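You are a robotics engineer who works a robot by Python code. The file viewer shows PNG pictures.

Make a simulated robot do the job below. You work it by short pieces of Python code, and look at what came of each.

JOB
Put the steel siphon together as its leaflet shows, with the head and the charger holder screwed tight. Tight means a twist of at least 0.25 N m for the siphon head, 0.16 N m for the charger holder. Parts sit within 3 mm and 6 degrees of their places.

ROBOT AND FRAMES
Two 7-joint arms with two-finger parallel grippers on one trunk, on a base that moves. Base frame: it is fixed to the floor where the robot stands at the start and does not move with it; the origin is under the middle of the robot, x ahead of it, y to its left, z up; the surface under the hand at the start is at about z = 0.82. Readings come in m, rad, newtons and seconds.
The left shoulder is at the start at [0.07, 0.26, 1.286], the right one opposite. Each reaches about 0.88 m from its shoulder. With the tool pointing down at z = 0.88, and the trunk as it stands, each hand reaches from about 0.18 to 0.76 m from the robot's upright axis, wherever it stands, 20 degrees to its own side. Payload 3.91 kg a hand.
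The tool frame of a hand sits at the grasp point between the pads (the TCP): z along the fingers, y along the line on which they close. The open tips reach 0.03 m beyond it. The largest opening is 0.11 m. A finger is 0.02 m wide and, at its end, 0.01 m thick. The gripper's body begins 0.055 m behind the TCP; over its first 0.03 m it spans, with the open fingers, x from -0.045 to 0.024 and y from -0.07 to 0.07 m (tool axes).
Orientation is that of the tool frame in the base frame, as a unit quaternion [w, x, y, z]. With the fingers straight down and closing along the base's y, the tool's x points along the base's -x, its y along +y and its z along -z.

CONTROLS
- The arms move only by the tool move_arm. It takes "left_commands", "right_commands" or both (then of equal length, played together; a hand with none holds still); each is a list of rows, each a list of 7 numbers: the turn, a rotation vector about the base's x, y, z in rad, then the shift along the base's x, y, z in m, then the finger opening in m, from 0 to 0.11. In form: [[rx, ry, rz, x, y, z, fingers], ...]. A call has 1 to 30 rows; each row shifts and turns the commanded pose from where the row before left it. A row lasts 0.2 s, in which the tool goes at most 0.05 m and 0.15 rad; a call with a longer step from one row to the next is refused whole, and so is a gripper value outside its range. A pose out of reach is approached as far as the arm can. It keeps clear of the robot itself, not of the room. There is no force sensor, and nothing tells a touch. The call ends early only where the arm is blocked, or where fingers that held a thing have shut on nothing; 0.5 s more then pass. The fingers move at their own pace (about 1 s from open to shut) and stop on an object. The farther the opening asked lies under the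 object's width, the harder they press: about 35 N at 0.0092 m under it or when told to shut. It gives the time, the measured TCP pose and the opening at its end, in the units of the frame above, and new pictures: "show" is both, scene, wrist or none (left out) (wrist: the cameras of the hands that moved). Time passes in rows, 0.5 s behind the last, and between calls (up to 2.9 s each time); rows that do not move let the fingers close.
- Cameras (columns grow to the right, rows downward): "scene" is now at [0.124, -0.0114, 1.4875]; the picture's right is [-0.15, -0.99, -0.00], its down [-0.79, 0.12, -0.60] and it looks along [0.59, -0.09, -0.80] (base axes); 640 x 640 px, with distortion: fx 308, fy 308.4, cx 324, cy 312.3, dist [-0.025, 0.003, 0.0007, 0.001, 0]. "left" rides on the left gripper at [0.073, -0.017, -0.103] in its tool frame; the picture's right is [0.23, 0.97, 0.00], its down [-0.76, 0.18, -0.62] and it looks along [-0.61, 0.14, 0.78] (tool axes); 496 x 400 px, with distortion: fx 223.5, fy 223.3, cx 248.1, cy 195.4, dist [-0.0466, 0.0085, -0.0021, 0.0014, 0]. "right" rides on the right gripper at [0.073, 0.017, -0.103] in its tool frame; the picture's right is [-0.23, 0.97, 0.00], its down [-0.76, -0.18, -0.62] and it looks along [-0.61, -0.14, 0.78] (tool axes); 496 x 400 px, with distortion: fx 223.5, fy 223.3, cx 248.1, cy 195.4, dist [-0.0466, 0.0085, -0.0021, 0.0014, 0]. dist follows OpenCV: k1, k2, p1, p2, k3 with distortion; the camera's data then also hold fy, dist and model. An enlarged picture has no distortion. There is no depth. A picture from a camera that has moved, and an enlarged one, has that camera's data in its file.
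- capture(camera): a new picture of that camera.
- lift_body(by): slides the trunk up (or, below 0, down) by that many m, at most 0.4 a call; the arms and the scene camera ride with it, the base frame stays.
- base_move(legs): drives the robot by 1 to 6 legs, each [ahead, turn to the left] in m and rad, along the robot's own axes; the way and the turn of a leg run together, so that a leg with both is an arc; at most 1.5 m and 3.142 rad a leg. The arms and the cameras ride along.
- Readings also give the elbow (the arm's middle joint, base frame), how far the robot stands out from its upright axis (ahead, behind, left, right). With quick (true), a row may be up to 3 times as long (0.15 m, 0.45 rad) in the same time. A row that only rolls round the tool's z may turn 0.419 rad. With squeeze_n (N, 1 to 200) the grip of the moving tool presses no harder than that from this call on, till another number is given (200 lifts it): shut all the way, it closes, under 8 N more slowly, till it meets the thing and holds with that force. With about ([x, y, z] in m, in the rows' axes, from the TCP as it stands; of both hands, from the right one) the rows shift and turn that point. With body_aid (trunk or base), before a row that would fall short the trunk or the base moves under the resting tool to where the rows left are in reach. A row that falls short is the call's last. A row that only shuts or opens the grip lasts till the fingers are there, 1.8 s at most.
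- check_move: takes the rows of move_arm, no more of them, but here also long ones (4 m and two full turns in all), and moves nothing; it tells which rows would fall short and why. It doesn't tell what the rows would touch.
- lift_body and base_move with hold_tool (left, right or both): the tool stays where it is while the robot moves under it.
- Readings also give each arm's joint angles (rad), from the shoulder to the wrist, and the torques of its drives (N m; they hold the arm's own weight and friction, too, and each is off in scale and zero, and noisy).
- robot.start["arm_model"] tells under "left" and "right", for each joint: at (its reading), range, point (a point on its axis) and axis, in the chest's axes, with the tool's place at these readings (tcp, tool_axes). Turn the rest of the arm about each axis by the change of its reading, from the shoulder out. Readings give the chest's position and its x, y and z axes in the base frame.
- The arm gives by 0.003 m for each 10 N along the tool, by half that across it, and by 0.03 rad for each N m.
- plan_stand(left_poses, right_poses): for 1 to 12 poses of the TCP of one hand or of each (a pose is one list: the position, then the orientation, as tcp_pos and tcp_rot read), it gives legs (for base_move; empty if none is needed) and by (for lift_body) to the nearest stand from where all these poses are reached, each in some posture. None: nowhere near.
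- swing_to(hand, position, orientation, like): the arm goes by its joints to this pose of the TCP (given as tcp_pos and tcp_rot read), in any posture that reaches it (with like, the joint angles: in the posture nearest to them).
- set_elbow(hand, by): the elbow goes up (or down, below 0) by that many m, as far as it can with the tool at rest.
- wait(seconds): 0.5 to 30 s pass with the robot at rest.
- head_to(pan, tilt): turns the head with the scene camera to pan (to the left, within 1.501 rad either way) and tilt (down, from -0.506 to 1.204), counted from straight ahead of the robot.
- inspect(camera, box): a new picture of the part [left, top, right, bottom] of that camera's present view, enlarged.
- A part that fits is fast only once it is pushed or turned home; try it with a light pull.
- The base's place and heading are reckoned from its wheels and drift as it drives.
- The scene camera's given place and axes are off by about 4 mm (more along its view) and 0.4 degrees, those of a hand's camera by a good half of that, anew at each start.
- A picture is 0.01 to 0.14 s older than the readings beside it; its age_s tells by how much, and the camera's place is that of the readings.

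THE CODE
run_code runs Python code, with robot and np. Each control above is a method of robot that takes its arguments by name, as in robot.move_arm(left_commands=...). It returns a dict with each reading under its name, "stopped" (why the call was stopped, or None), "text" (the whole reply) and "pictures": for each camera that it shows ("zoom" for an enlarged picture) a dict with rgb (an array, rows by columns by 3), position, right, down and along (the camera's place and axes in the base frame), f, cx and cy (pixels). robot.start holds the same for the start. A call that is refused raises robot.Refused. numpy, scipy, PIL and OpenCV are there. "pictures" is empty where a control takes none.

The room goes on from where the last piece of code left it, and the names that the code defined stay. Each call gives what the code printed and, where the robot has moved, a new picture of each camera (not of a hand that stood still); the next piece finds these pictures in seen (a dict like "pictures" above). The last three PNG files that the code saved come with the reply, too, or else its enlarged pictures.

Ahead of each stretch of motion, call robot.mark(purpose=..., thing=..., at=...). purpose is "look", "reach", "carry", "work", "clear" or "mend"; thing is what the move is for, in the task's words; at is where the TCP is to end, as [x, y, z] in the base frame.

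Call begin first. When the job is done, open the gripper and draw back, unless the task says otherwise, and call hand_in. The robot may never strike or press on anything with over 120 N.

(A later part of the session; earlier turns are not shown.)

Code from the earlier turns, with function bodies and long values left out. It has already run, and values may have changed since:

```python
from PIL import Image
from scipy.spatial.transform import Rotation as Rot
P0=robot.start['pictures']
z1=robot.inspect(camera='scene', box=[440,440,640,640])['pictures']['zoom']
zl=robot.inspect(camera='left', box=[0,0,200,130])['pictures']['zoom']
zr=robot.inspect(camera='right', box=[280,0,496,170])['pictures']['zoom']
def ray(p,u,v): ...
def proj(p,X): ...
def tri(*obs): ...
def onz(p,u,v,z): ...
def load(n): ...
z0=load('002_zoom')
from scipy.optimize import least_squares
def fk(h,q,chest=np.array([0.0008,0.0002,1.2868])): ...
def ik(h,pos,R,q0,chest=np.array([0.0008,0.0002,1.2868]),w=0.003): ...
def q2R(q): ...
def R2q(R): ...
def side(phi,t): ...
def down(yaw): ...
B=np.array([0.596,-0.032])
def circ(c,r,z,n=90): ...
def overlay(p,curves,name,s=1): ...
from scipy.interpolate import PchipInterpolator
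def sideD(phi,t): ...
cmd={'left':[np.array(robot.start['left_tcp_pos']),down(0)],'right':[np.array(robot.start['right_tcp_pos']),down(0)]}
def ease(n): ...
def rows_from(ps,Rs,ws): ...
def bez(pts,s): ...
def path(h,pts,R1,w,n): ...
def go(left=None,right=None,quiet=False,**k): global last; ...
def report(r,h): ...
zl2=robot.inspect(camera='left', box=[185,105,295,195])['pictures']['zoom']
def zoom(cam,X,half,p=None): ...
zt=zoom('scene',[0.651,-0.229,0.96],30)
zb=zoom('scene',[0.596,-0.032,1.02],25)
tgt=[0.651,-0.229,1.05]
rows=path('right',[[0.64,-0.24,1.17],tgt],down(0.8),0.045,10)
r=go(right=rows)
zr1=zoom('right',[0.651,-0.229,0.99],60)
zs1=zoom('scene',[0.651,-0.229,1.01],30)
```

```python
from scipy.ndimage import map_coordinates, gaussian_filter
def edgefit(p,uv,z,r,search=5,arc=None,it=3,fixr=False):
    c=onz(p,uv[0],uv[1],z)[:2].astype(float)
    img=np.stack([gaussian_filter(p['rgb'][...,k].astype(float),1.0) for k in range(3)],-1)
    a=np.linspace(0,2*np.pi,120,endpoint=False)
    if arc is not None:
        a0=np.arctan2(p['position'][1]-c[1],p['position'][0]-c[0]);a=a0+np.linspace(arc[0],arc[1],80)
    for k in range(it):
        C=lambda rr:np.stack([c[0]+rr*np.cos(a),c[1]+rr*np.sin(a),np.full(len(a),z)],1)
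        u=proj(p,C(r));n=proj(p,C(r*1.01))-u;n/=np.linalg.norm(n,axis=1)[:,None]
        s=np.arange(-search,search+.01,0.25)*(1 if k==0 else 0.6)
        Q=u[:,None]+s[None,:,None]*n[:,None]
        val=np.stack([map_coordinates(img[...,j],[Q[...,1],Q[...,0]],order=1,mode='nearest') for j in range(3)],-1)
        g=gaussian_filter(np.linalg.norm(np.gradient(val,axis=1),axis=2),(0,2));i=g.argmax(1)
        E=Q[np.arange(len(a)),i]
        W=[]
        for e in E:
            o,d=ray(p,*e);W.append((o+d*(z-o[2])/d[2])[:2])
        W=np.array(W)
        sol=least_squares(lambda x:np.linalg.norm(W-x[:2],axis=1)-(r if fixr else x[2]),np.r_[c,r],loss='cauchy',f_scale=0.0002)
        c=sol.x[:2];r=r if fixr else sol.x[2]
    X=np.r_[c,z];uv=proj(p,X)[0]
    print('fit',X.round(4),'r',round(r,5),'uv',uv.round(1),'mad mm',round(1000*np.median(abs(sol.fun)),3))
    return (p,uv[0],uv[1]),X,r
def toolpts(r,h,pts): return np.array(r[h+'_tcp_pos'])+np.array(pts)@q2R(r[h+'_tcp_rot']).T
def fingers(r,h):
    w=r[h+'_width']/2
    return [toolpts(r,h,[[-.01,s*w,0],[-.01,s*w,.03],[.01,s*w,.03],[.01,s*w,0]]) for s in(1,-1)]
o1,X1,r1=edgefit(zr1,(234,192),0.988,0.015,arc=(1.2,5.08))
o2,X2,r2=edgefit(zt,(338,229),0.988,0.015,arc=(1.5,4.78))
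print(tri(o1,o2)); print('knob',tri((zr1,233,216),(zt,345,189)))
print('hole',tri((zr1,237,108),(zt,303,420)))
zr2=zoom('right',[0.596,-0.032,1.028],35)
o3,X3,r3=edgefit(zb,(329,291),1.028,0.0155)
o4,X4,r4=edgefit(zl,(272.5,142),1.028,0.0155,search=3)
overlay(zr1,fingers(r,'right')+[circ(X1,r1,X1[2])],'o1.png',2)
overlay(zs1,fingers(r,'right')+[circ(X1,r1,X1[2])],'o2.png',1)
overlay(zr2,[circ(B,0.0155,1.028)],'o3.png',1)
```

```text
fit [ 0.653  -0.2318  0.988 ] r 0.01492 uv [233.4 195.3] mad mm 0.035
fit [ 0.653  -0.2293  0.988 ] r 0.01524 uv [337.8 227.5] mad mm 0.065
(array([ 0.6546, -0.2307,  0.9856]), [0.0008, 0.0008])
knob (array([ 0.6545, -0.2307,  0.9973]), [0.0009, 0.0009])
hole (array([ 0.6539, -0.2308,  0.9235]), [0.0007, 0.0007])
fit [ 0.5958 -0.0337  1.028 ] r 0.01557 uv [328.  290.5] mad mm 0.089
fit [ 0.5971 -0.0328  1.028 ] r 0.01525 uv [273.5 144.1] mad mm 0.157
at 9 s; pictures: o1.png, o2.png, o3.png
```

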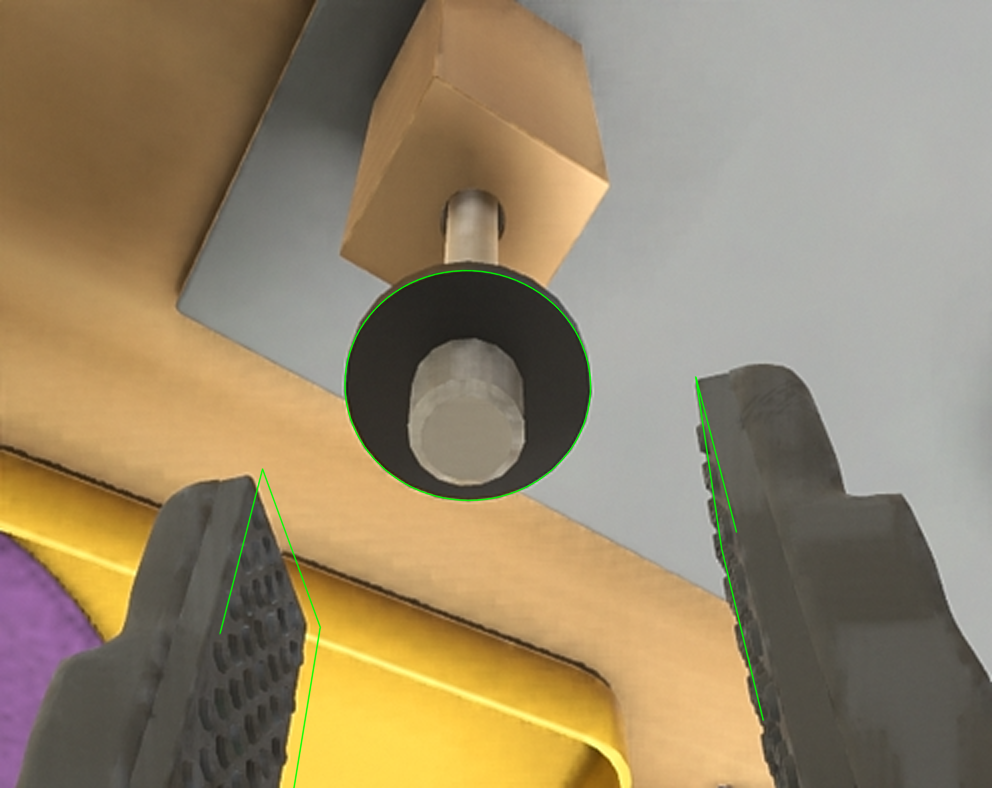

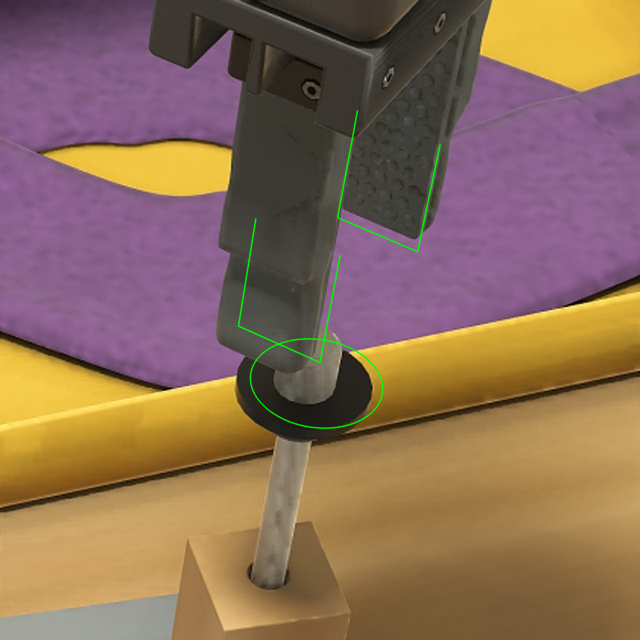

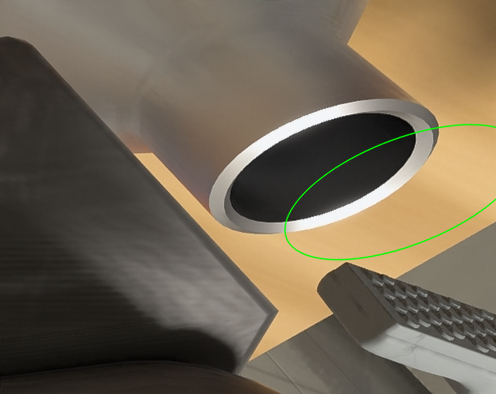

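```python
o5,X5,r5=edgefit(zr2,(325,166),1.024,0.0155,search=7,arc=(1.3,4.98))
o6,X6,r6=edgefit(zl2,(231,241),1.024,0.0155,search=7,arc=(-1.4,1.4))
OBS=[];KN={}
def add(name,cam,o,sig=0.0003): OBS.append((name,cam,o,sig))
add('gasket','right',o1);add('gasket','scene',o2)
add('knob','right',(zr1,233,216));add('knob','scene',(zt,345,189))
add('hole','right',(zr1,237,108));add('hole','scene',(zt,303,420));add('hole','left',(zl,39,150),0.001)
add('mouth','scene',o3);add('mouth','left',o4);add('mouth','right',o5);add('mouth','left',o6);add('mouth','scene',(z1,273,109.5))
for cam,o in (('scene',(z0,66,236)),('scene',(z1,116,92)),('left',(zl,478,307))):add('cFL',cam,o,0.001)
add('cFR','left',(zl,132,241),0.001);add('cFR','right',(zr,58,363),0.001)
add('cNR','scene',(z0,606,534),0.001);add('cNR','right',(zr,17,14),0.001)
f=fingers(r,'right')
KN['f1']=f[0][2];KN['f2']=f[1][2];KN['f3']=f[1][1]
add('f1','right',(zr1,345.5,189),0.0002);add('f2','right',(zr1,128,237),0.0002);add('f3','right',(zr1,156,313),0.0002)
add('f2','scene',(zs1,415,240));add('f3','scene',(zs1,339,206),0.0006)
def corr(cam,p,D=None):
    d=(D if D is not None else CAL)[cam];M=np.stack([p['right'],p['down'],p['along']],1)
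    M2=M@Rot.from_rotvec(d[3:]).as_matrix();q=dict(p)
    q['position']=np.array(p['position'])+M@d[:3];q['right'],q['down'],q['along']=M2.T;return q
def bundle(show=True):
    global CAL,PT
    names=sorted({o[0] for o in OBS if o[0] not in KN});cams=['scene','left','right']
    X0=[tri(*[o[2] for o in OBS if o[0]==n])[0] for n in names]
    pre=[]
    for n,c,(p,u,v),s in OBS:
        M=np.stack([p['right'],p['down'],p['along']],1);o,d=ray(p,u,v);pre.append((n,cams.index(c),M,o,np.linalg.solve(M,d),s))
    pri=np.r_[[.0025,.0025,.005],[.005]*3,[.0015,.0015,.003],[.003]*3,[.0015,.0015,.003],[.003]*3]
    def F(x,raw=False):
        out=[];Rs=[Rot.from_rotvec(x[6*i+3:6*i+6]).as_matrix() for i in range(3)]
        for n,i,M,o,d,s in pre:
            X=KN[n] if n in KN else x[18+3*names.index(n):][:3]
            oo=o+M@x[6*i:6*i+3];dd=M@Rs[i]@d;dd/=np.linalg.norm(dd);e=(X-oo)-dd*((X-oo)@dd)
            sg=s if (n in KN and i>0) else np.hypot(np.hypot(s,0.0004),(0.002 if i else 0.0007)*np.linalg.norm(X-oo))
            out.append(e if raw else e/sg)
        return out if raw else np.r_[np.ravel(out),x[:18]/pri]
    s=least_squares(F,np.r_[np.zeros(18),np.ravel(X0)],x_scale=0.001,loss='soft_l1')
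    CAL={c:s.x[6*i:6*i+6] for i,c in enumerate(cams)};PT={n:s.x[18+3*i:][:3] for i,n in enumerate(names)}
    print({c:v.round(4) for c,v in CAL.items()})
    for n in names:print(n,PT[n].round(4))
    if show:print([(o[0],o[1][0],round(1000*float(np.linalg.norm(e)),1)) for o,e in zip(OBS,F(s.x,True))])
bundle()
overlay(zl2,[circ(X6,r6,X6[2])],'o1.png',1)
```

```text
fit [ 0.6003 -0.0412  1.024 ] r 0.01535 uv [321.6 170.6] mad mm 0.128
fit [ 0.5993 -0.0436  1.024 ] r 0.01681 uv [229.2 237.9] mad mm 0.124
{'scene': array([-0.0001,  0.0012, -0.004 , -0.003 , -0.0006, -0.0019]), 'left': array([ 0.0027,  0.0001,  0.0016, -0.0004,  0.0014, -0.0001]), 'right': array([ 0.0003, -0.0002, -0.0005,  0.0001,  0.0018, -0.0009])}
cFL [0.7212 0.0369 0.8303]
cFR [ 0.7336 -0.261   0.8278]
cNR [ 0.4363 -0.2717  0.8273]
gasket [ 0.6544 -0.2304  0.9829]
hole [ 0.6536 -0.2305  0.9201]
knob [ 0.6542 -0.2304  0.9948]
mouth [ 0.5992 -0.0329  1.0204]
[('gasket', 'r', 0.1), ('gasket', 's', 0.1), ('knob', 'r', 0.0), ('knob', 's', 0.0), ('hole', 'r', 0.1), ('hole', 's', 0.1), ('hole', 'l', 0.3), ('mouth', 's', 0.2), ('mouth', 'l', 0.3), ('mouth', 'r', 0.6), ('mouth', 'l', 0.5), ('mouth', 's', 0.2), ('cFL', 's', 0.6), ('cFL', 's', 0.3), ('cFL', 'l', 0.6), ('cFR', 'l', 0.1), ('cFR', 'r', 0.1), ('cNR', 's', 0.5), ('cNR', 'r', 0.7), ('f1', 'r', 0.3), ('f2', 'r', 0.4), ('f3', 'r', 0.4), ('f2', 's', 0.4), ('f3', 's', 0.3)]
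at 9 s; pictures: o1.png
```

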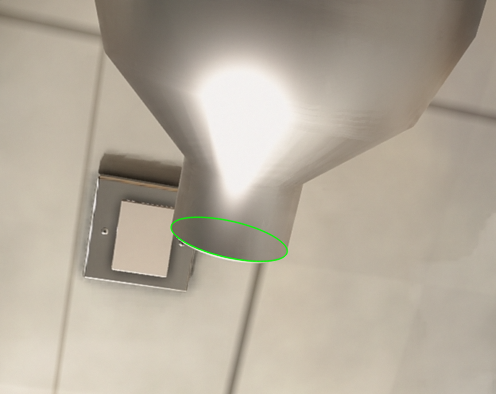

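```python
tgt=[0.6547,-0.2302,1.0152]
robot.mark(purpose='reach', thing='siphon tube', at=tgt)
rows=path('right',[[0.6547,-0.2302,1.035],tgt],None,[0.04,0.035,0.03,0.03],4)+[[0,0,0,0,0,0,0.0]]
r=go(right=rows,squeeze_n=25)
zr1b=zoom('right',[0.654,-0.23,0.985],50)
zs1b=zoom('scene',[0.654,-0.23,0.97],30)
```

```text
right t 12.2 pos [0.6543, -0.2285, 1.0154] err mm [-0.4  1.7  0.2] rot err [-0.0034  0.0029 -0.0033] w 0.0123 
  q [1.784, 0.237, -2.192, 1.075, -1.154, 0.447, 1.641] tau [27.85, -1.17, 6.81, -3.15, -0.02, 0.09, 0.13] chest [0.0009, -0.0015, 1.2864]
at 12 s; pictures: scene, right, 040_zoom.png, 042_zoom.png
```

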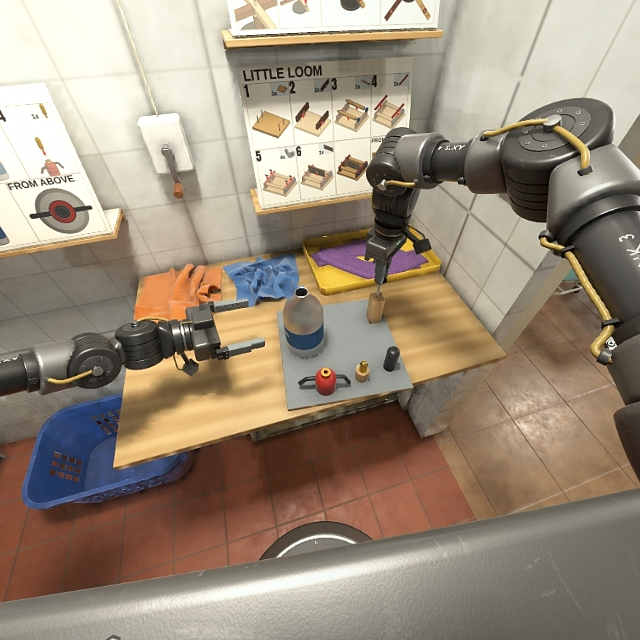

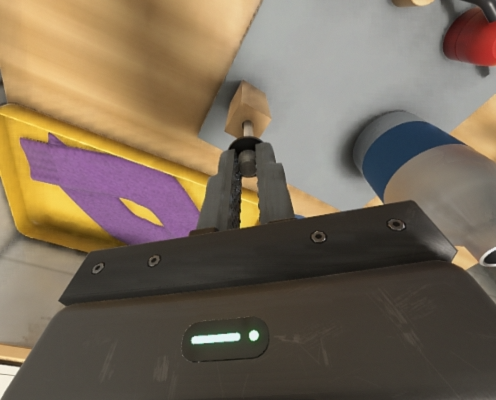

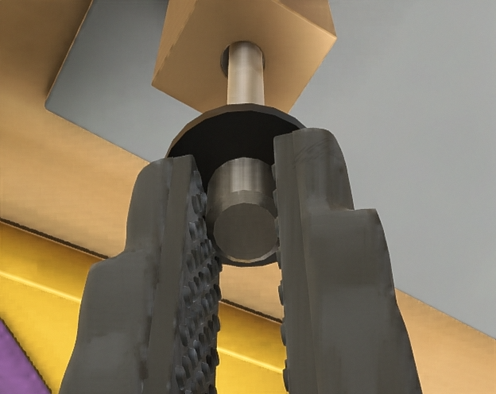

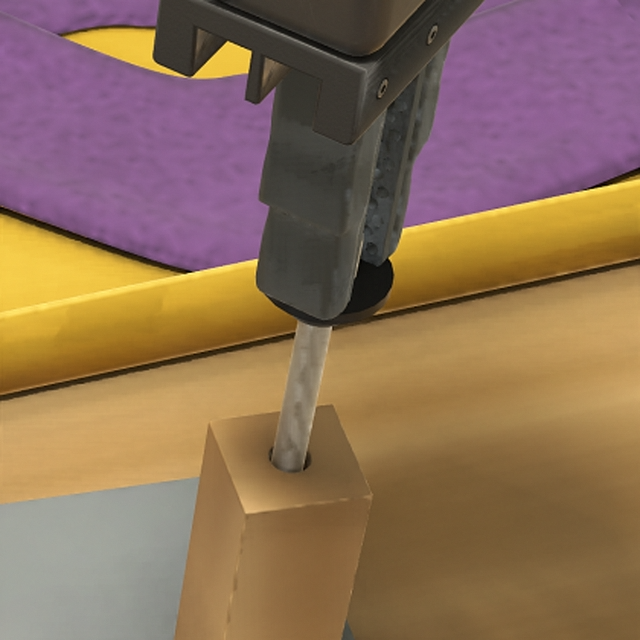

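```python
def chain(h,segs):
    sv=[cmd[h][0].copy(),cmd[h][1].copy()];out=[]
    for pts,R1,w,n in segs:
        out+=path(h,pts,R1,w,n);cmd[h]=[np.array(pts[-1],float),cmd[h][1] if R1 is None else R1]
    cmd[h]=sv;return out
def spline(h,keys,w):
    # keys: (row index, xyz, yaw change); one flowing path
    p0,R0=cmd[h];t=[0]+[k[0] for k in keys]
    V=np.array([np.r_[p0,0]]+[np.r_[k[1],k[2]] for k in keys]);n=t[-1]
    tt=[-1]+t+[n+1];V=np.vstack([V[0],V,V[-1]])
    Y=PchipInterpolator(tt,V)(np.arange(n+1));d=np.diff(Y,axis=0)
    ws=[w]*n if np.isscalar(w) else w
    print('max step',np.linalg.norm(d[:,:3],axis=1).max().round(4),abs(d[:,3]).max().round(3))
    return [[0,0,d[i,3],*d[i,:3],ws[i]] for i in range(n)]
tgt=[0.5992,-0.0333,1.222]
robot.mark(purpose='carry', thing='siphon tube', at=tgt)
rows=spline('right',[(1,[0.6549,-0.2310,1.025],0),(5,[0.6549,-0.2310,1.125],0),(9,[0.638,-0.165,1.215],0),(14,tgt,0)],0.0)
r=go(right=rows)
za=zoom('scene',[0.599,-0.033,1.05],35)
zb2=zoom('left',[0.599,-0.033,1.04],45)
zc=zoom('right',[0.599,-0.033,1.07],50)
```

```text
max step 0.0358 0.0
right t 15.5 pos [0.5976, -0.0325, 1.2211] err mm [-1.6  0.8 -0.9] rot err [-0.0026  0.0011 -0.0052] w 0.0123 
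  q [2.168, -0.154, -2.182, 1.03, -1.295, 0.859, 1.888] tau [24.72, 3.78, 4.8, -4.98, -0.04, 0.2, 0.08] chest [0.001, -0.0016, 1.2871]
at 16 s; pictures: scene, right, 046_zoom.png, 048_zoom.png, 050_zoom.png
```

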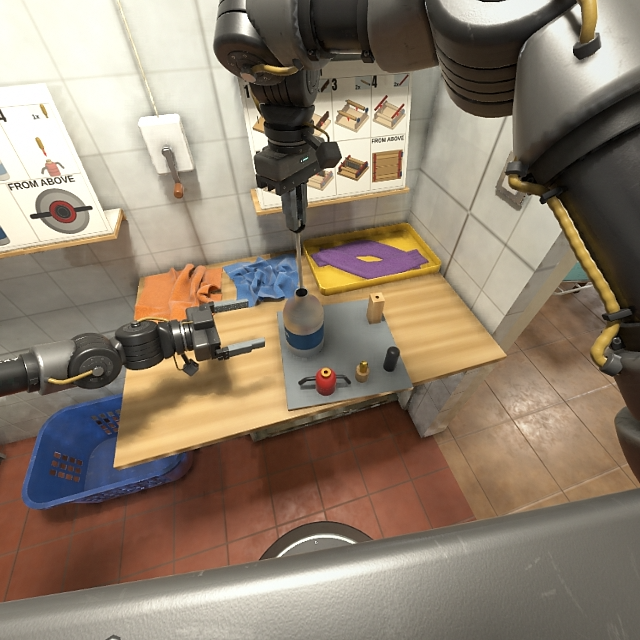

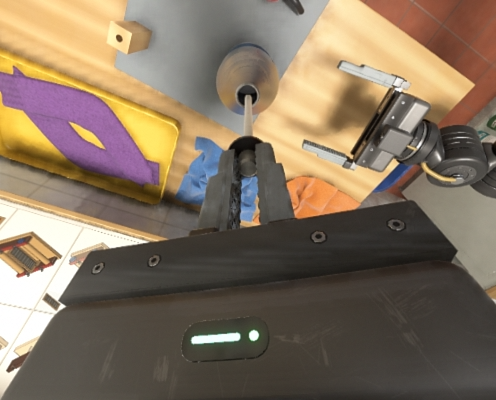

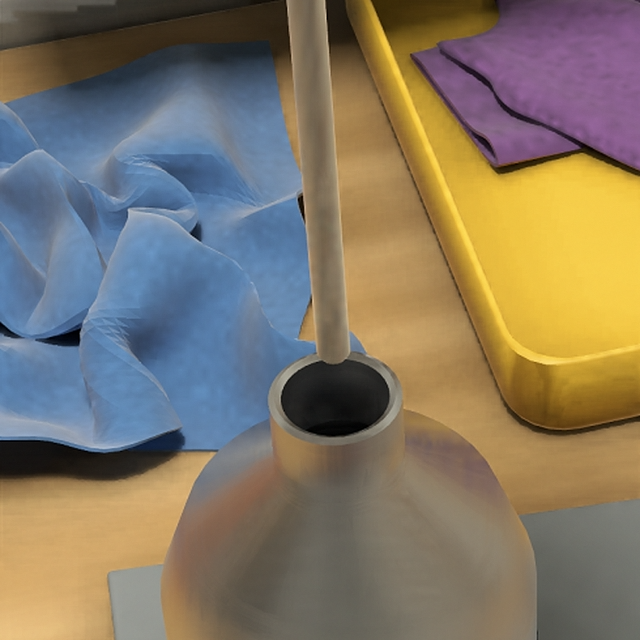

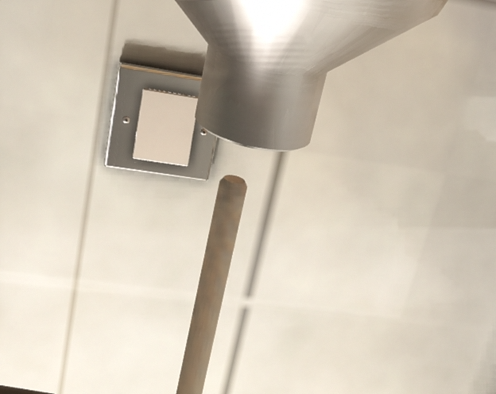

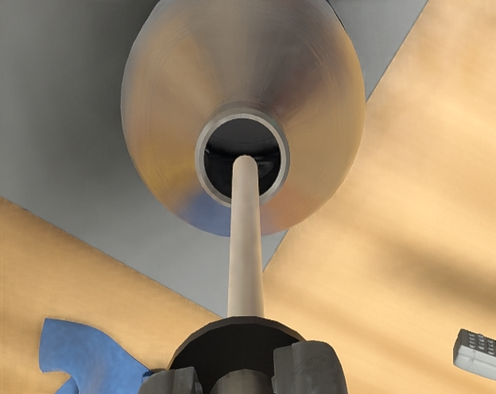

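```python
def T(*o): return tri(*[(corr(c,p),u,v) for c,(p,u,v) in o])
tip=T(('scene',(za,333,351)),('left',(zb2,233,181)),('right',(zc,245,167)));print(tip)
o7,_,_=edgefit(zc,(242,160),1.0204,0.0155,search=3,arc=(1.3,4.98))
add('mouth','right',o7)
assert np.linalg.norm(tip[0][:2]-PT['mouth'][:2])<0.006
tgt=[0.6005,-0.0335,1.073]
robot.mark(purpose='carry', thing='siphon tube', at=tgt)
rows=spline('right',[(1,[0.6005,-0.0335,1.213],0),(6,[0.6005,-0.0335,1.09],0),(8,tgt,0)],0.0)
r=go(right=rows)
za=zoom('scene',[0.599,-0.033,1.03],25)
zb2=zoom('left',[0.599,-0.033,1.03],35)
zc=zoom('right',[0.599,-0.033,1.03],50)
```

```text
(array([ 0.5979, -0.0334,  1.0367]), [0.0004, 0.0012, 0.0008])
fit [ 0.6023 -0.0335  1.0204] r 0.01519 uv [239.9 161.1] mad mm 0.09
max step 0.0307 0.0
right t 17.5 pos [0.6003, -0.0328, 1.073] err mm [-0.2  0.7  0. ] rot err [-0.0026  0.0011 -0.0052] w 0.0123 
  q [1.909, -0.086, -2.126, 1.168, -1.155, 0.532, 2.046] tau [25.8, 1.56, 7.4, -2.88, 0.02, 0.03, 0.17] chest [0.0011, -0.0013, 1.2872]
at 18 s; pictures: scene, right, 054_zoom.png, 056_zoom.png, 058_zoom.png
```

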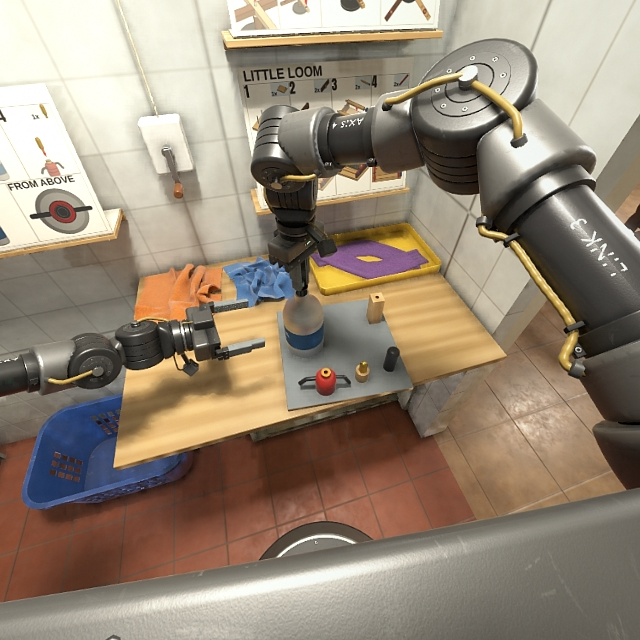

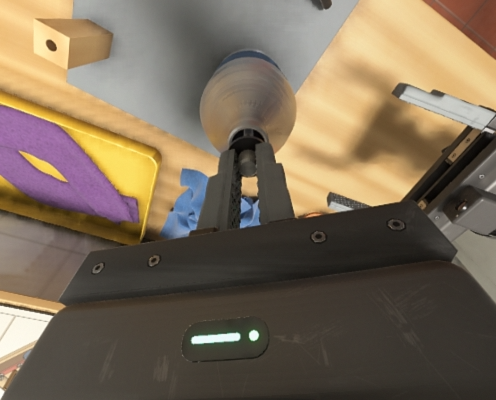

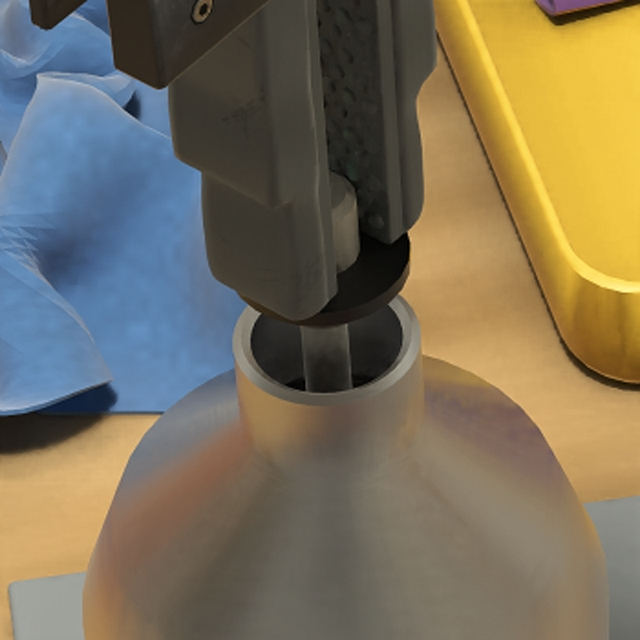

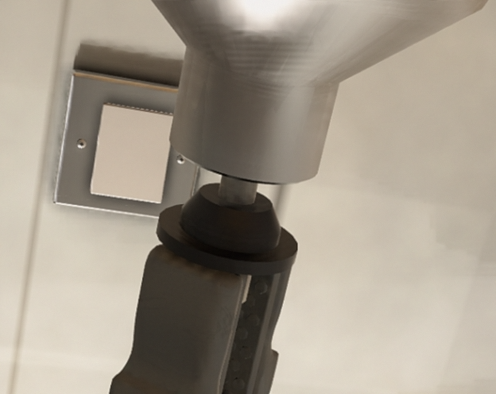

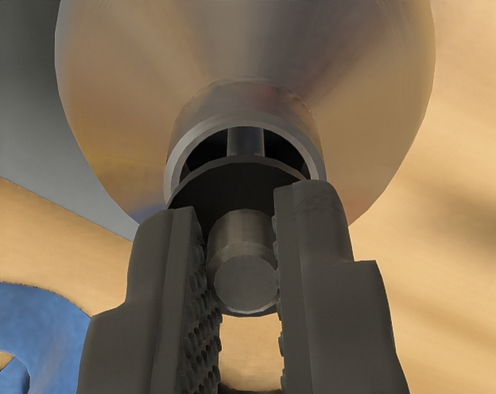

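```python
bundle(False)
ca,cb,cc=corr('scene',za),corr('left',zb2),corr('right',zc)
m1,M1,rm1=edgefit(ca,(327,339),1.0204,0.0158,search=4,arc=(-1.9,1.9))
m2,M2,rm2=edgefit(cb,(243,157),1.0204,0.016,search=4,arc=(-1.5,1.5))
g1,G1,rg1=edgefit(ca,(322,268),1.038,0.0143,search=4,arc=(-0.1,1.5))
g2,G2,rg2=edgefit(cb,(227,240),1.041,0.0145,search=4,arc=(-1.5,1.5))
print('mouth',tri(m1,m2),'gasket',tri(g1,g2))
print('tube at plug',tri((ca,325.5,300),(cb,236,198)))
Mo=tri(m1,m2)[0]
for i,p in enumerate((ca,cb,cc)):
    overlay(p,[circ(Mo,0.0158,Mo[2]),circ(Mo,0.0148,1.038),np.array([[*Mo[:2],1.0],[*Mo[:2],1.06]])],f'o{i+1}.png',2)
```

```text
{'scene': array([ 0.0001,  0.0007, -0.0039, -0.0035, -0.0007, -0.0018]), 'left': array([ 0.0028,  0.0003,  0.0015, -0.0003,  0.0013, -0.0003]), 'right': array([ 0.0002, -0.    , -0.0005,  0.0011,  0.0023,  0.    ])}
cFL [0.7213 0.0369 0.8302]
cFR [ 0.7334 -0.2607  0.828 ]
cNR [ 0.436  -0.2714  0.8282]
gasket [ 0.6542 -0.2304  0.9831]
hole [ 0.6535 -0.2305  0.9203]
knob [ 0.6541 -0.2304  0.995 ]
mouth [ 0.5995 -0.033   1.0204]
fit [ 0.6    -0.0325  1.0204] r 0.01601 uv [326.3 337.5] mad mm 0.02
fit [ 0.5985 -0.0323  1.0204] r 0.01561 uv [242.5 155.1] mad mm 0.28
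fit [ 0.6006 -0.0319  1.038 ] r 0.01562 uv [316.9 261. ] mad mm 0.078
fit [ 0.5992 -0.0327  1.041 ] r 0.01526 uv [226.  243.9] mad mm 0.067
mouth (array([ 0.599 , -0.0327,  1.0209]), [0.0005, 0.0005]) gasket (array([ 0.5986, -0.0317,  1.0403]), [0.0003, 0.0003])
tube at plug (array([ 0.5992, -0.0328,  1.0302]), [0.0001, 0.0001])
at 18 s; pictures: o1.png, o2.png, o3.png
```

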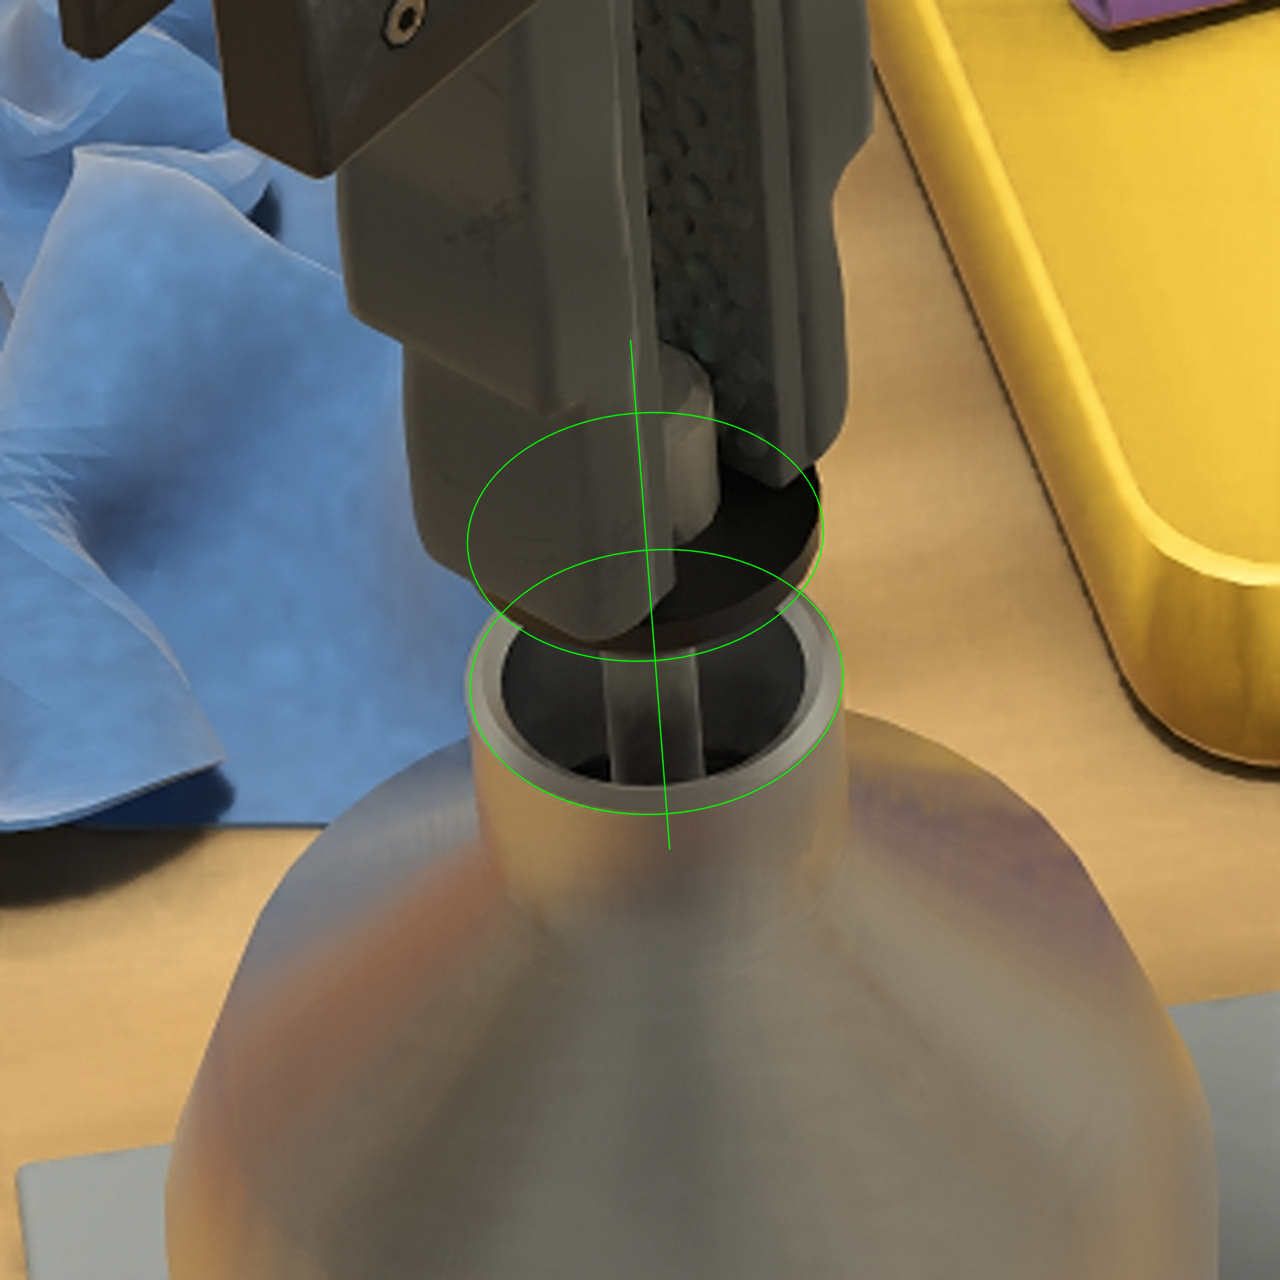

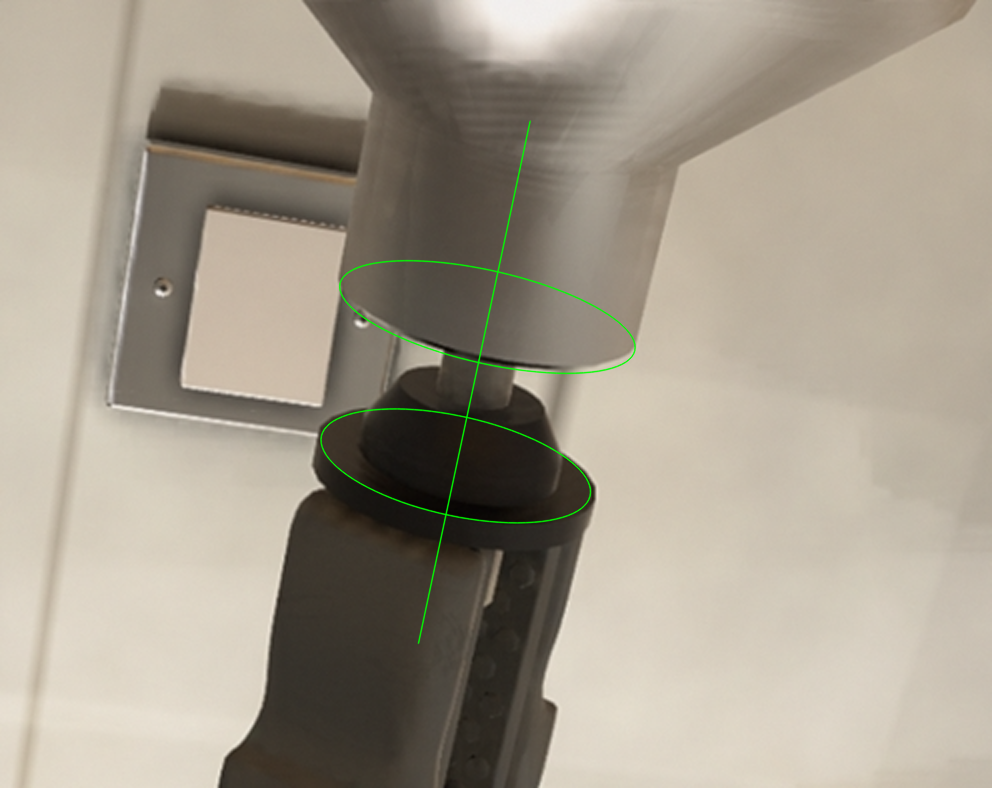

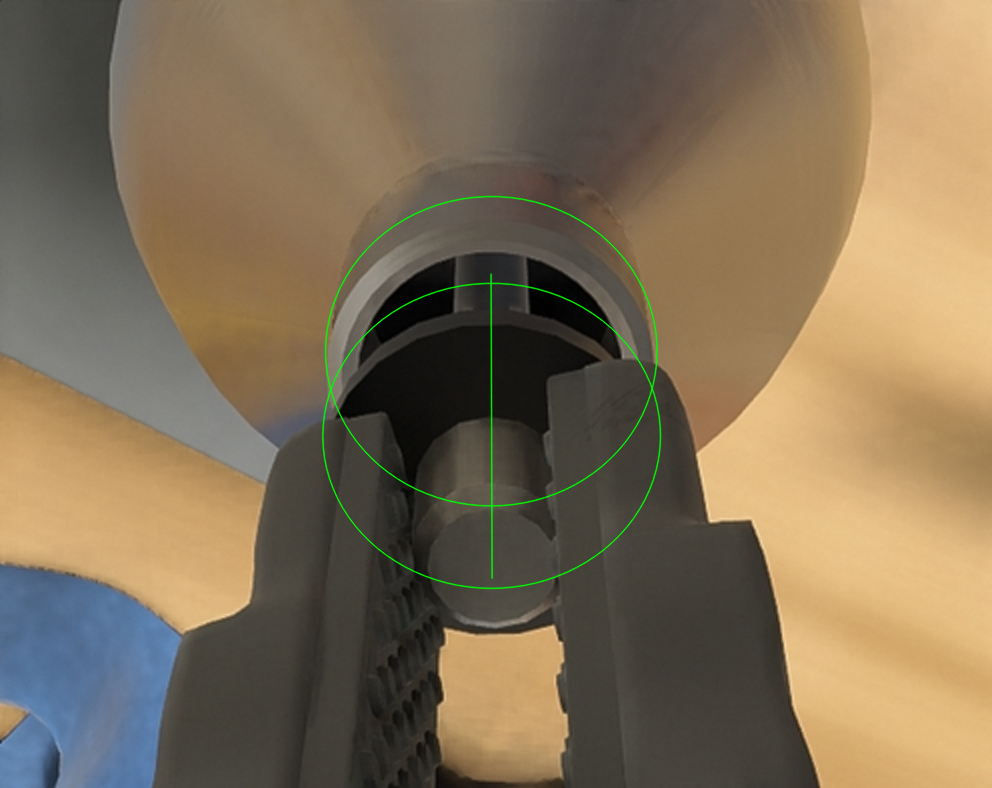

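```python
tgt=[0.6006,-0.0338,1.0543]
robot.mark(purpose='carry', thing='siphon tube', at=tgt)
rows=spline('right',[(2,[0.6006,-0.0338,1.059],0),(4,tgt,0)],0.0)
r=go(right=rows)
zb2=zoom('left',[0.599,-0.033,1.03],35)
ch=corr('scene',zoom('scene',[0.474,-0.067,0.86],32))
```

```text
max step 0.0079 0.0
right t 18.6 pos [0.5995, -0.0349, 1.0558] err mm [-1.1 -1.1  1.5] rot err [-0.0026  0.0011 -0.0052] w 0.0123 
  q [1.874, -0.082, -2.128, 1.168, -1.141, 0.503, 2.047] tau [24.72, 1.34, 7.04, -2.63, 0.1, 0.06, 0.18] chest [-0.0001, -0.0, 1.2864]
at 19 s; pictures: scene, right, 062_zoom.png, 064_zoom.png
```

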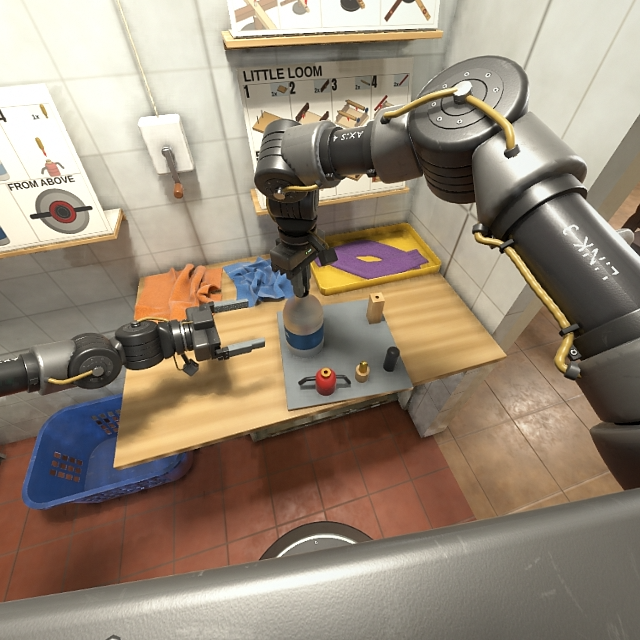

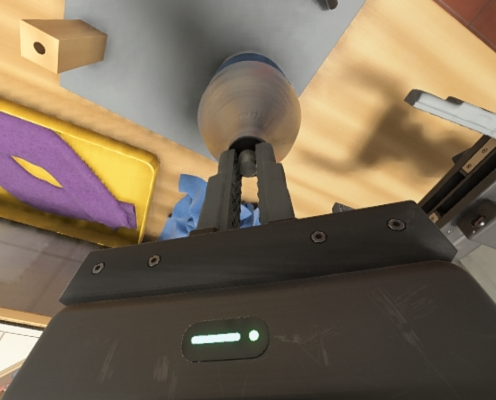

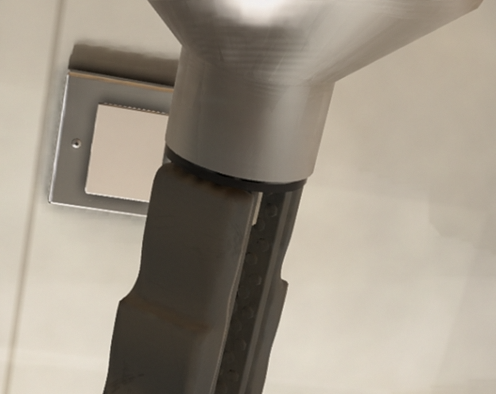

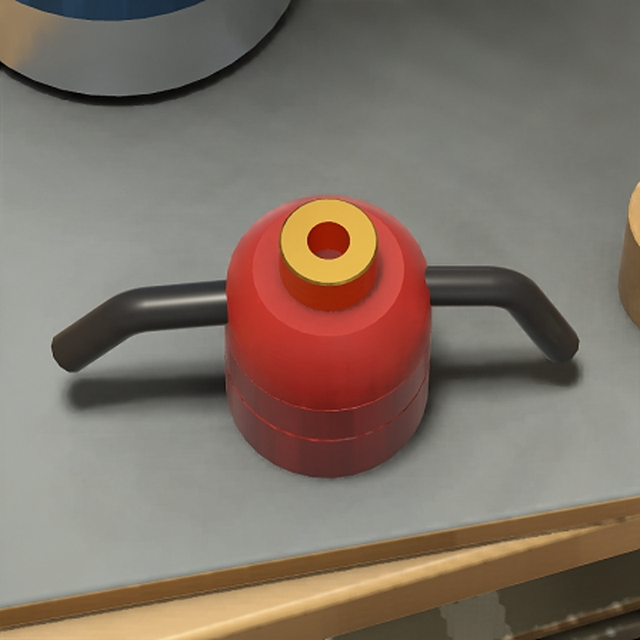

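```python
h1,H1,rh=edgefit(ch,(328,390),0.828,0.023,search=6,arc=(-1.2,1.2))
def zon(p,u,v,c):
    o,d=ray(p,u,v);t=(np.array(c[:2])-o[:2])@d[:2]/(d[:2]@d[:2]);return (o+t*d).round(4)
print('top',zon(ch,328.5,240,H1))
h2,H2,rb=edgefit(ch,(328.5,240),zon(ch,328.5,240,H1)[2],0.0105,search=4)
h3,H3,rhole=edgefit(ch,(328.5,240),H2[2],0.0046,search=4)
fr=H1[:2]+rh*(ch['position'][:2]-H1[:2])/np.linalg.norm(ch['position'][:2]-H1[:2])
print('lines',zon(ch,328,440,fr),zon(ch,328,410,fr))
for z in (0.865,0.87,0.875):print(z,onz(ch,135,308,z),onz(ch,505,285,z),onz(ch,62,355,z-0.018),onz(ch,570,350,z-0.018))
overlay(ch,[circ(H1,rh,0.828),circ(H2,rb,H2[2]),circ(H1,rh,0.86)],'o1.png',1)
```

```text
fit [ 0.4695 -0.067   0.828 ] r 0.02403 uv [326.7 384.2] mad mm 0.035
top [ 0.4695 -0.0671  0.8952]
fit [ 0.4694 -0.067   0.8952] r 0.01052 uv [328.1 240.4] mad mm 0.032
fit [ 0.4695 -0.067   0.8952] r 0.00475 uv [328.1 240.2] mad mm 0.019
lines [ 0.4457 -0.0636  0.8471] [ 0.4457 -0.0635  0.8617]
0.865 [ 0.4758 -0.0233  0.865 ] [ 0.4692 -0.1085  0.865 ] [ 0.4761 -0.0054  0.847 ] [ 0.46  -0.123  0.847]
0.87 [ 0.473  -0.0232  0.87  ] [ 0.4664 -0.1077  0.87  ] [ 0.4734 -0.0055  0.852 ] [ 0.4574 -0.1222  0.852 ]
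0.875 [ 0.4702 -0.0231  0.875 ] [ 0.4637 -0.1069  0.875 ] [ 0.4707 -0.0055  0.857 ] [ 0.4548 -0.1213  0.857 ]
at 19 s; pictures: o1.png
```

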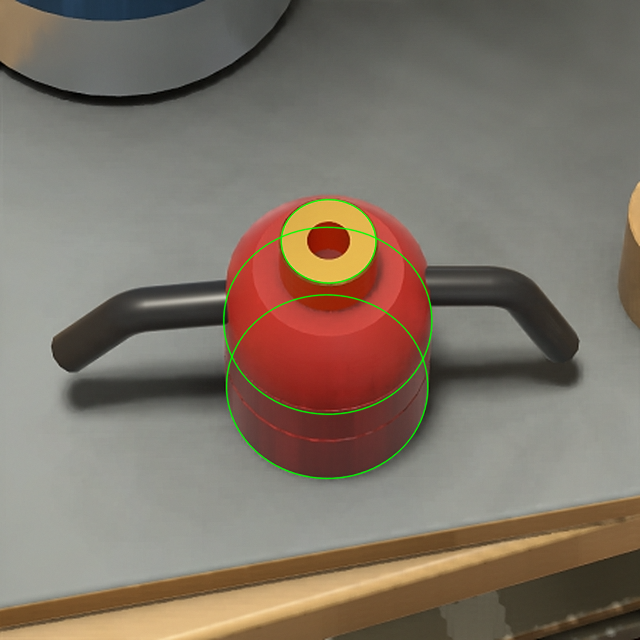

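```python
robot.mark(purpose='clear', thing='siphon tube', at=[0.6006,-0.0338,1.0543])
r=go(right=[[0,0,0,0,0,0,0.04]])
tgt=[0.470,-0.067,0.94]
robot.mark(purpose='reach', thing='siphon head', at=tgt)
rows=spline('right',[(2,[0.598,-0.0345,1.085],0),(5,[0.505,-0.062,1.08],0.2),(7,[0.472,-0.067,1.025],0.3),(10,tgt,0.3)],[0.05,0.06]+[0.075]*8)
r=go(right=rows)
zc=zoom('right',[0.47,-0.067,0.87],75)
za=zoom('scene',[0.599,-0.033,1.03],25)
zb2=zoom('left',[0.599,-0.033,1.03],35)
```

```text
right t 19.4 pos [0.6003, -0.0332, 1.0539] err mm [-0.3  0.6 -0.4] rot err [-0.0008  0.0018 -0.0052] w 0.0403 
  q [1.873, -0.082, -2.128, 1.169, -1.141, 0.499, 2.047] tau [26.66, 0.95, 7.22, -3.04, -0.04, 0.08, 0.16] chest [0.0001, -0.0003, 1.2871]
max step 0.0415 0.084
right t 21.9 pos [0.4704, -0.0655, 0.94] err mm [0.4 1.5 0. ] rot err [0.0007 0.0028 0.0011] w 0.075 
  q [1.726, 0.082, -2.126, 1.775, -1.011, 0.051, 2.131] tau [24.18, 0.49, 8.55, -0.38, -0.01, -0.01, 0.2] chest [-0.0002, -0.0003, 1.2871]
at 22 s; pictures: scene, right, 069_zoom.png, 071_zoom.png, 073_zoom.png
```

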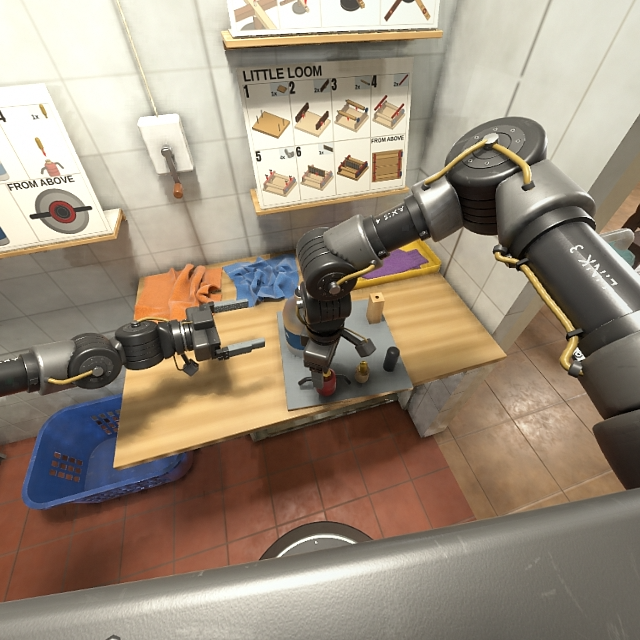

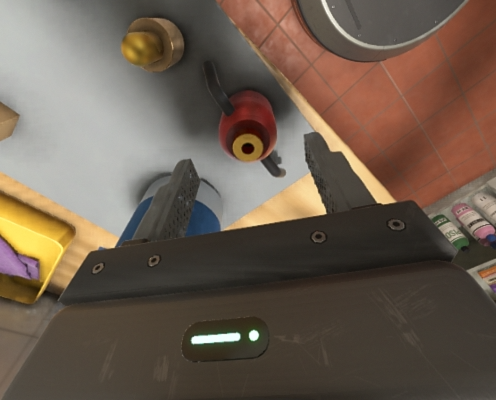

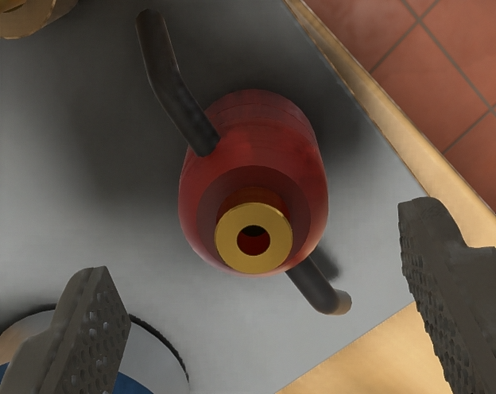

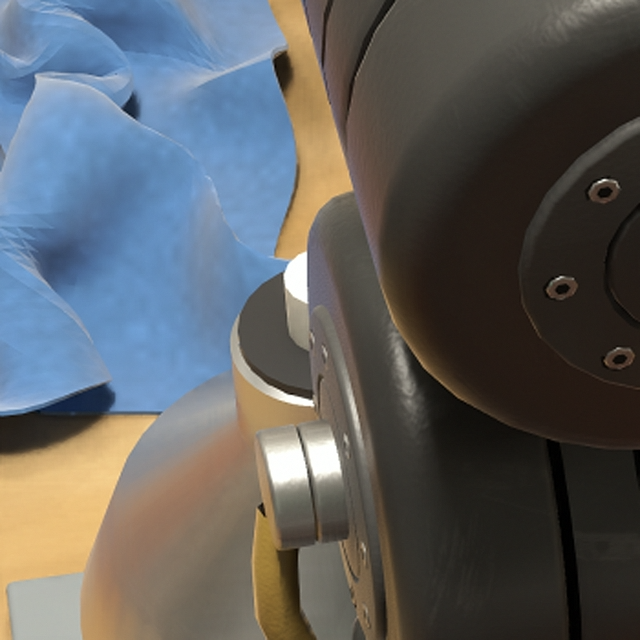

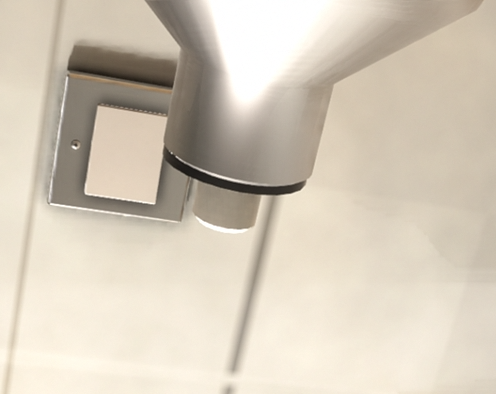

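```python
cc=corr('right',zc)
h4,H4,_=edgefit(cc,(253.5,240),0.8952,0.0105,search=3,arc=(1.3,4.98))
h5,H5,_=edgefit(cc,(253.5,240),0.8952,0.00475,search=3)
print(tri(h2,h5))
h6,H6,_=edgefit(cc,proj(cc,[*H5[:2],0.828])[0],0.828,0.024,search=4,arc=(-1.1,1.1),fixr=True)
print(tri(h1,h6))
zchg=zoom('right',[0.483,-0.158,0.87],45)
R3=seen['right']
overlay(cc,fingers(r,'right')+[circ(H6,0.024,0.828),circ(H5,0.0105,0.8952)],'o1.png',2)
Image.fromarray(zchg['rgb']).save('o2.png')
```

```text
fit [ 0.4686 -0.065   0.8952] r 0.01086 uv [253.6 240.3] mad mm 0.092
fit [ 0.4687 -0.0652  0.8952] r 0.00472 uv [253.1 240.2] mad mm 0.031
(array([ 0.4674, -0.0666,  0.8989]), [0.0001, 0.0001])
fit [ 0.4685 -0.0654  0.828 ] r 0.024 uv [253.  157.6] mad mm 0.069
(array([ 0.4674, -0.0666,  0.8322]), [0.0002, 0.0002])
at 22 s; pictures: o1.png, o2.png
```

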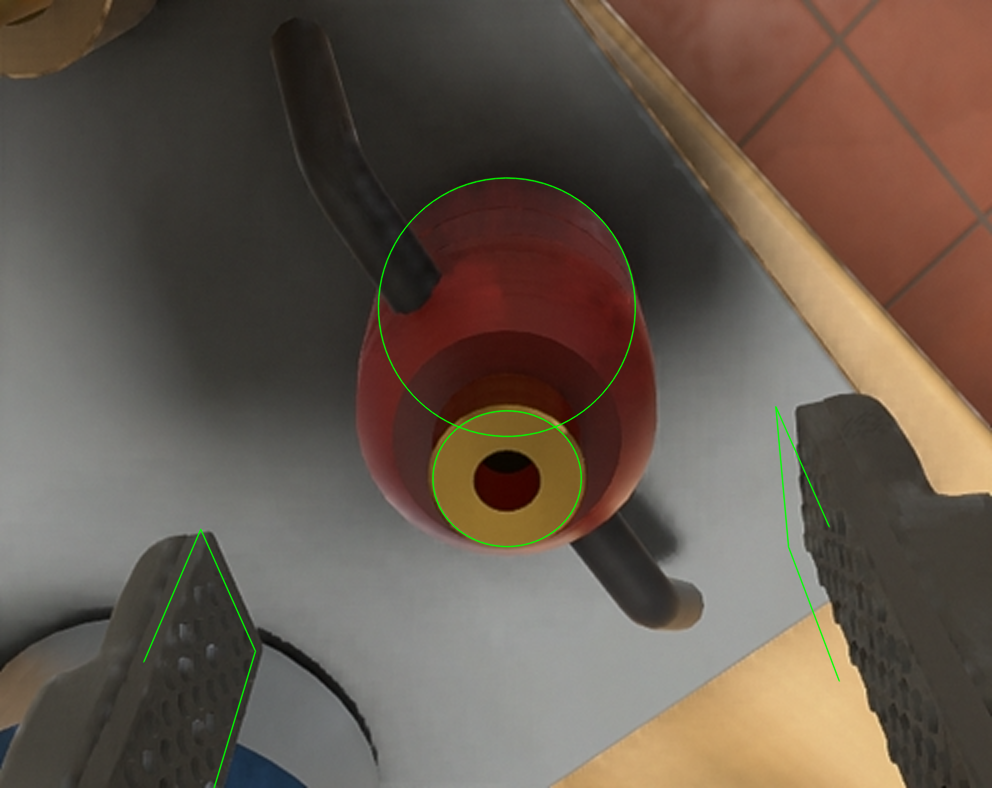

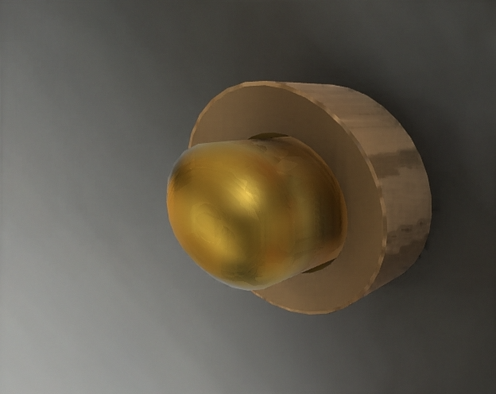

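```python
def camtool(p,pos,R):
    return ((p['position']-np.array(pos))@R),(R.T@np.stack([p['right'],p['down'],p['along']],1))
for p,pos,q in ((zc,r['right_tcp_pos'],r['right_tcp_rot']),(R3,r['right_tcp_pos'],r['right_tcp_rot']),(P0['right'],robot.start['right_tcp_pos'],robot.start['right_tcp_rot']),(P0['left'],robot.start['left_tcp_pos'],robot.start['left_tcp_rot']),(zb2,r['left_tcp_pos'],r['left_tcp_rot'])):
    a,b=camtool(p,pos,q2R(q));print(a.round(4),b.T.round(4).tolist())
c=robot.capture(camera='right');print(c['text'])
print(fk('right',r['right_joint angles'],np.array(r['chest position']))[0],cmd['right'][0])
```

```text
[ 0.0727  0.0184 -0.1036] [[-0.2262, 0.9742, 0.0018], [-0.7619, -0.1758, -0.6235], [-0.6069, -0.1423, 0.7819]]
[ 0.0727  0.0184 -0.1036] [[-0.2262, 0.9742, 0.0018], [-0.7619, -0.1758, -0.6235], [-0.6069, -0.1423, 0.7819]]
[ 0.0737  0.0165 -0.1028] [[-0.2275, 0.9737, -0.0013], [-0.7606, -0.1784, -0.6244], [-0.6083, -0.1411, 0.7811]]
[ 0.0731 -0.016  -0.1028] [[0.2265, 0.974, -0.0021], [-0.7625, 0.1761, -0.6226], [-0.6059, 0.1425, 0.7826]]
[ 0.0728 -0.0177 -0.102 ] [[0.2269, 0.9739, -0.0019], [-0.76, 0.1758, -0.6256], [-0.609, 0.1433, 0.7801]]
taken
[ 0.46849971 -0.06566787  0.94064743] [ 0.47  -0.067  0.94 ]
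at 22 s; pictures: none, as the robot has not moved
```

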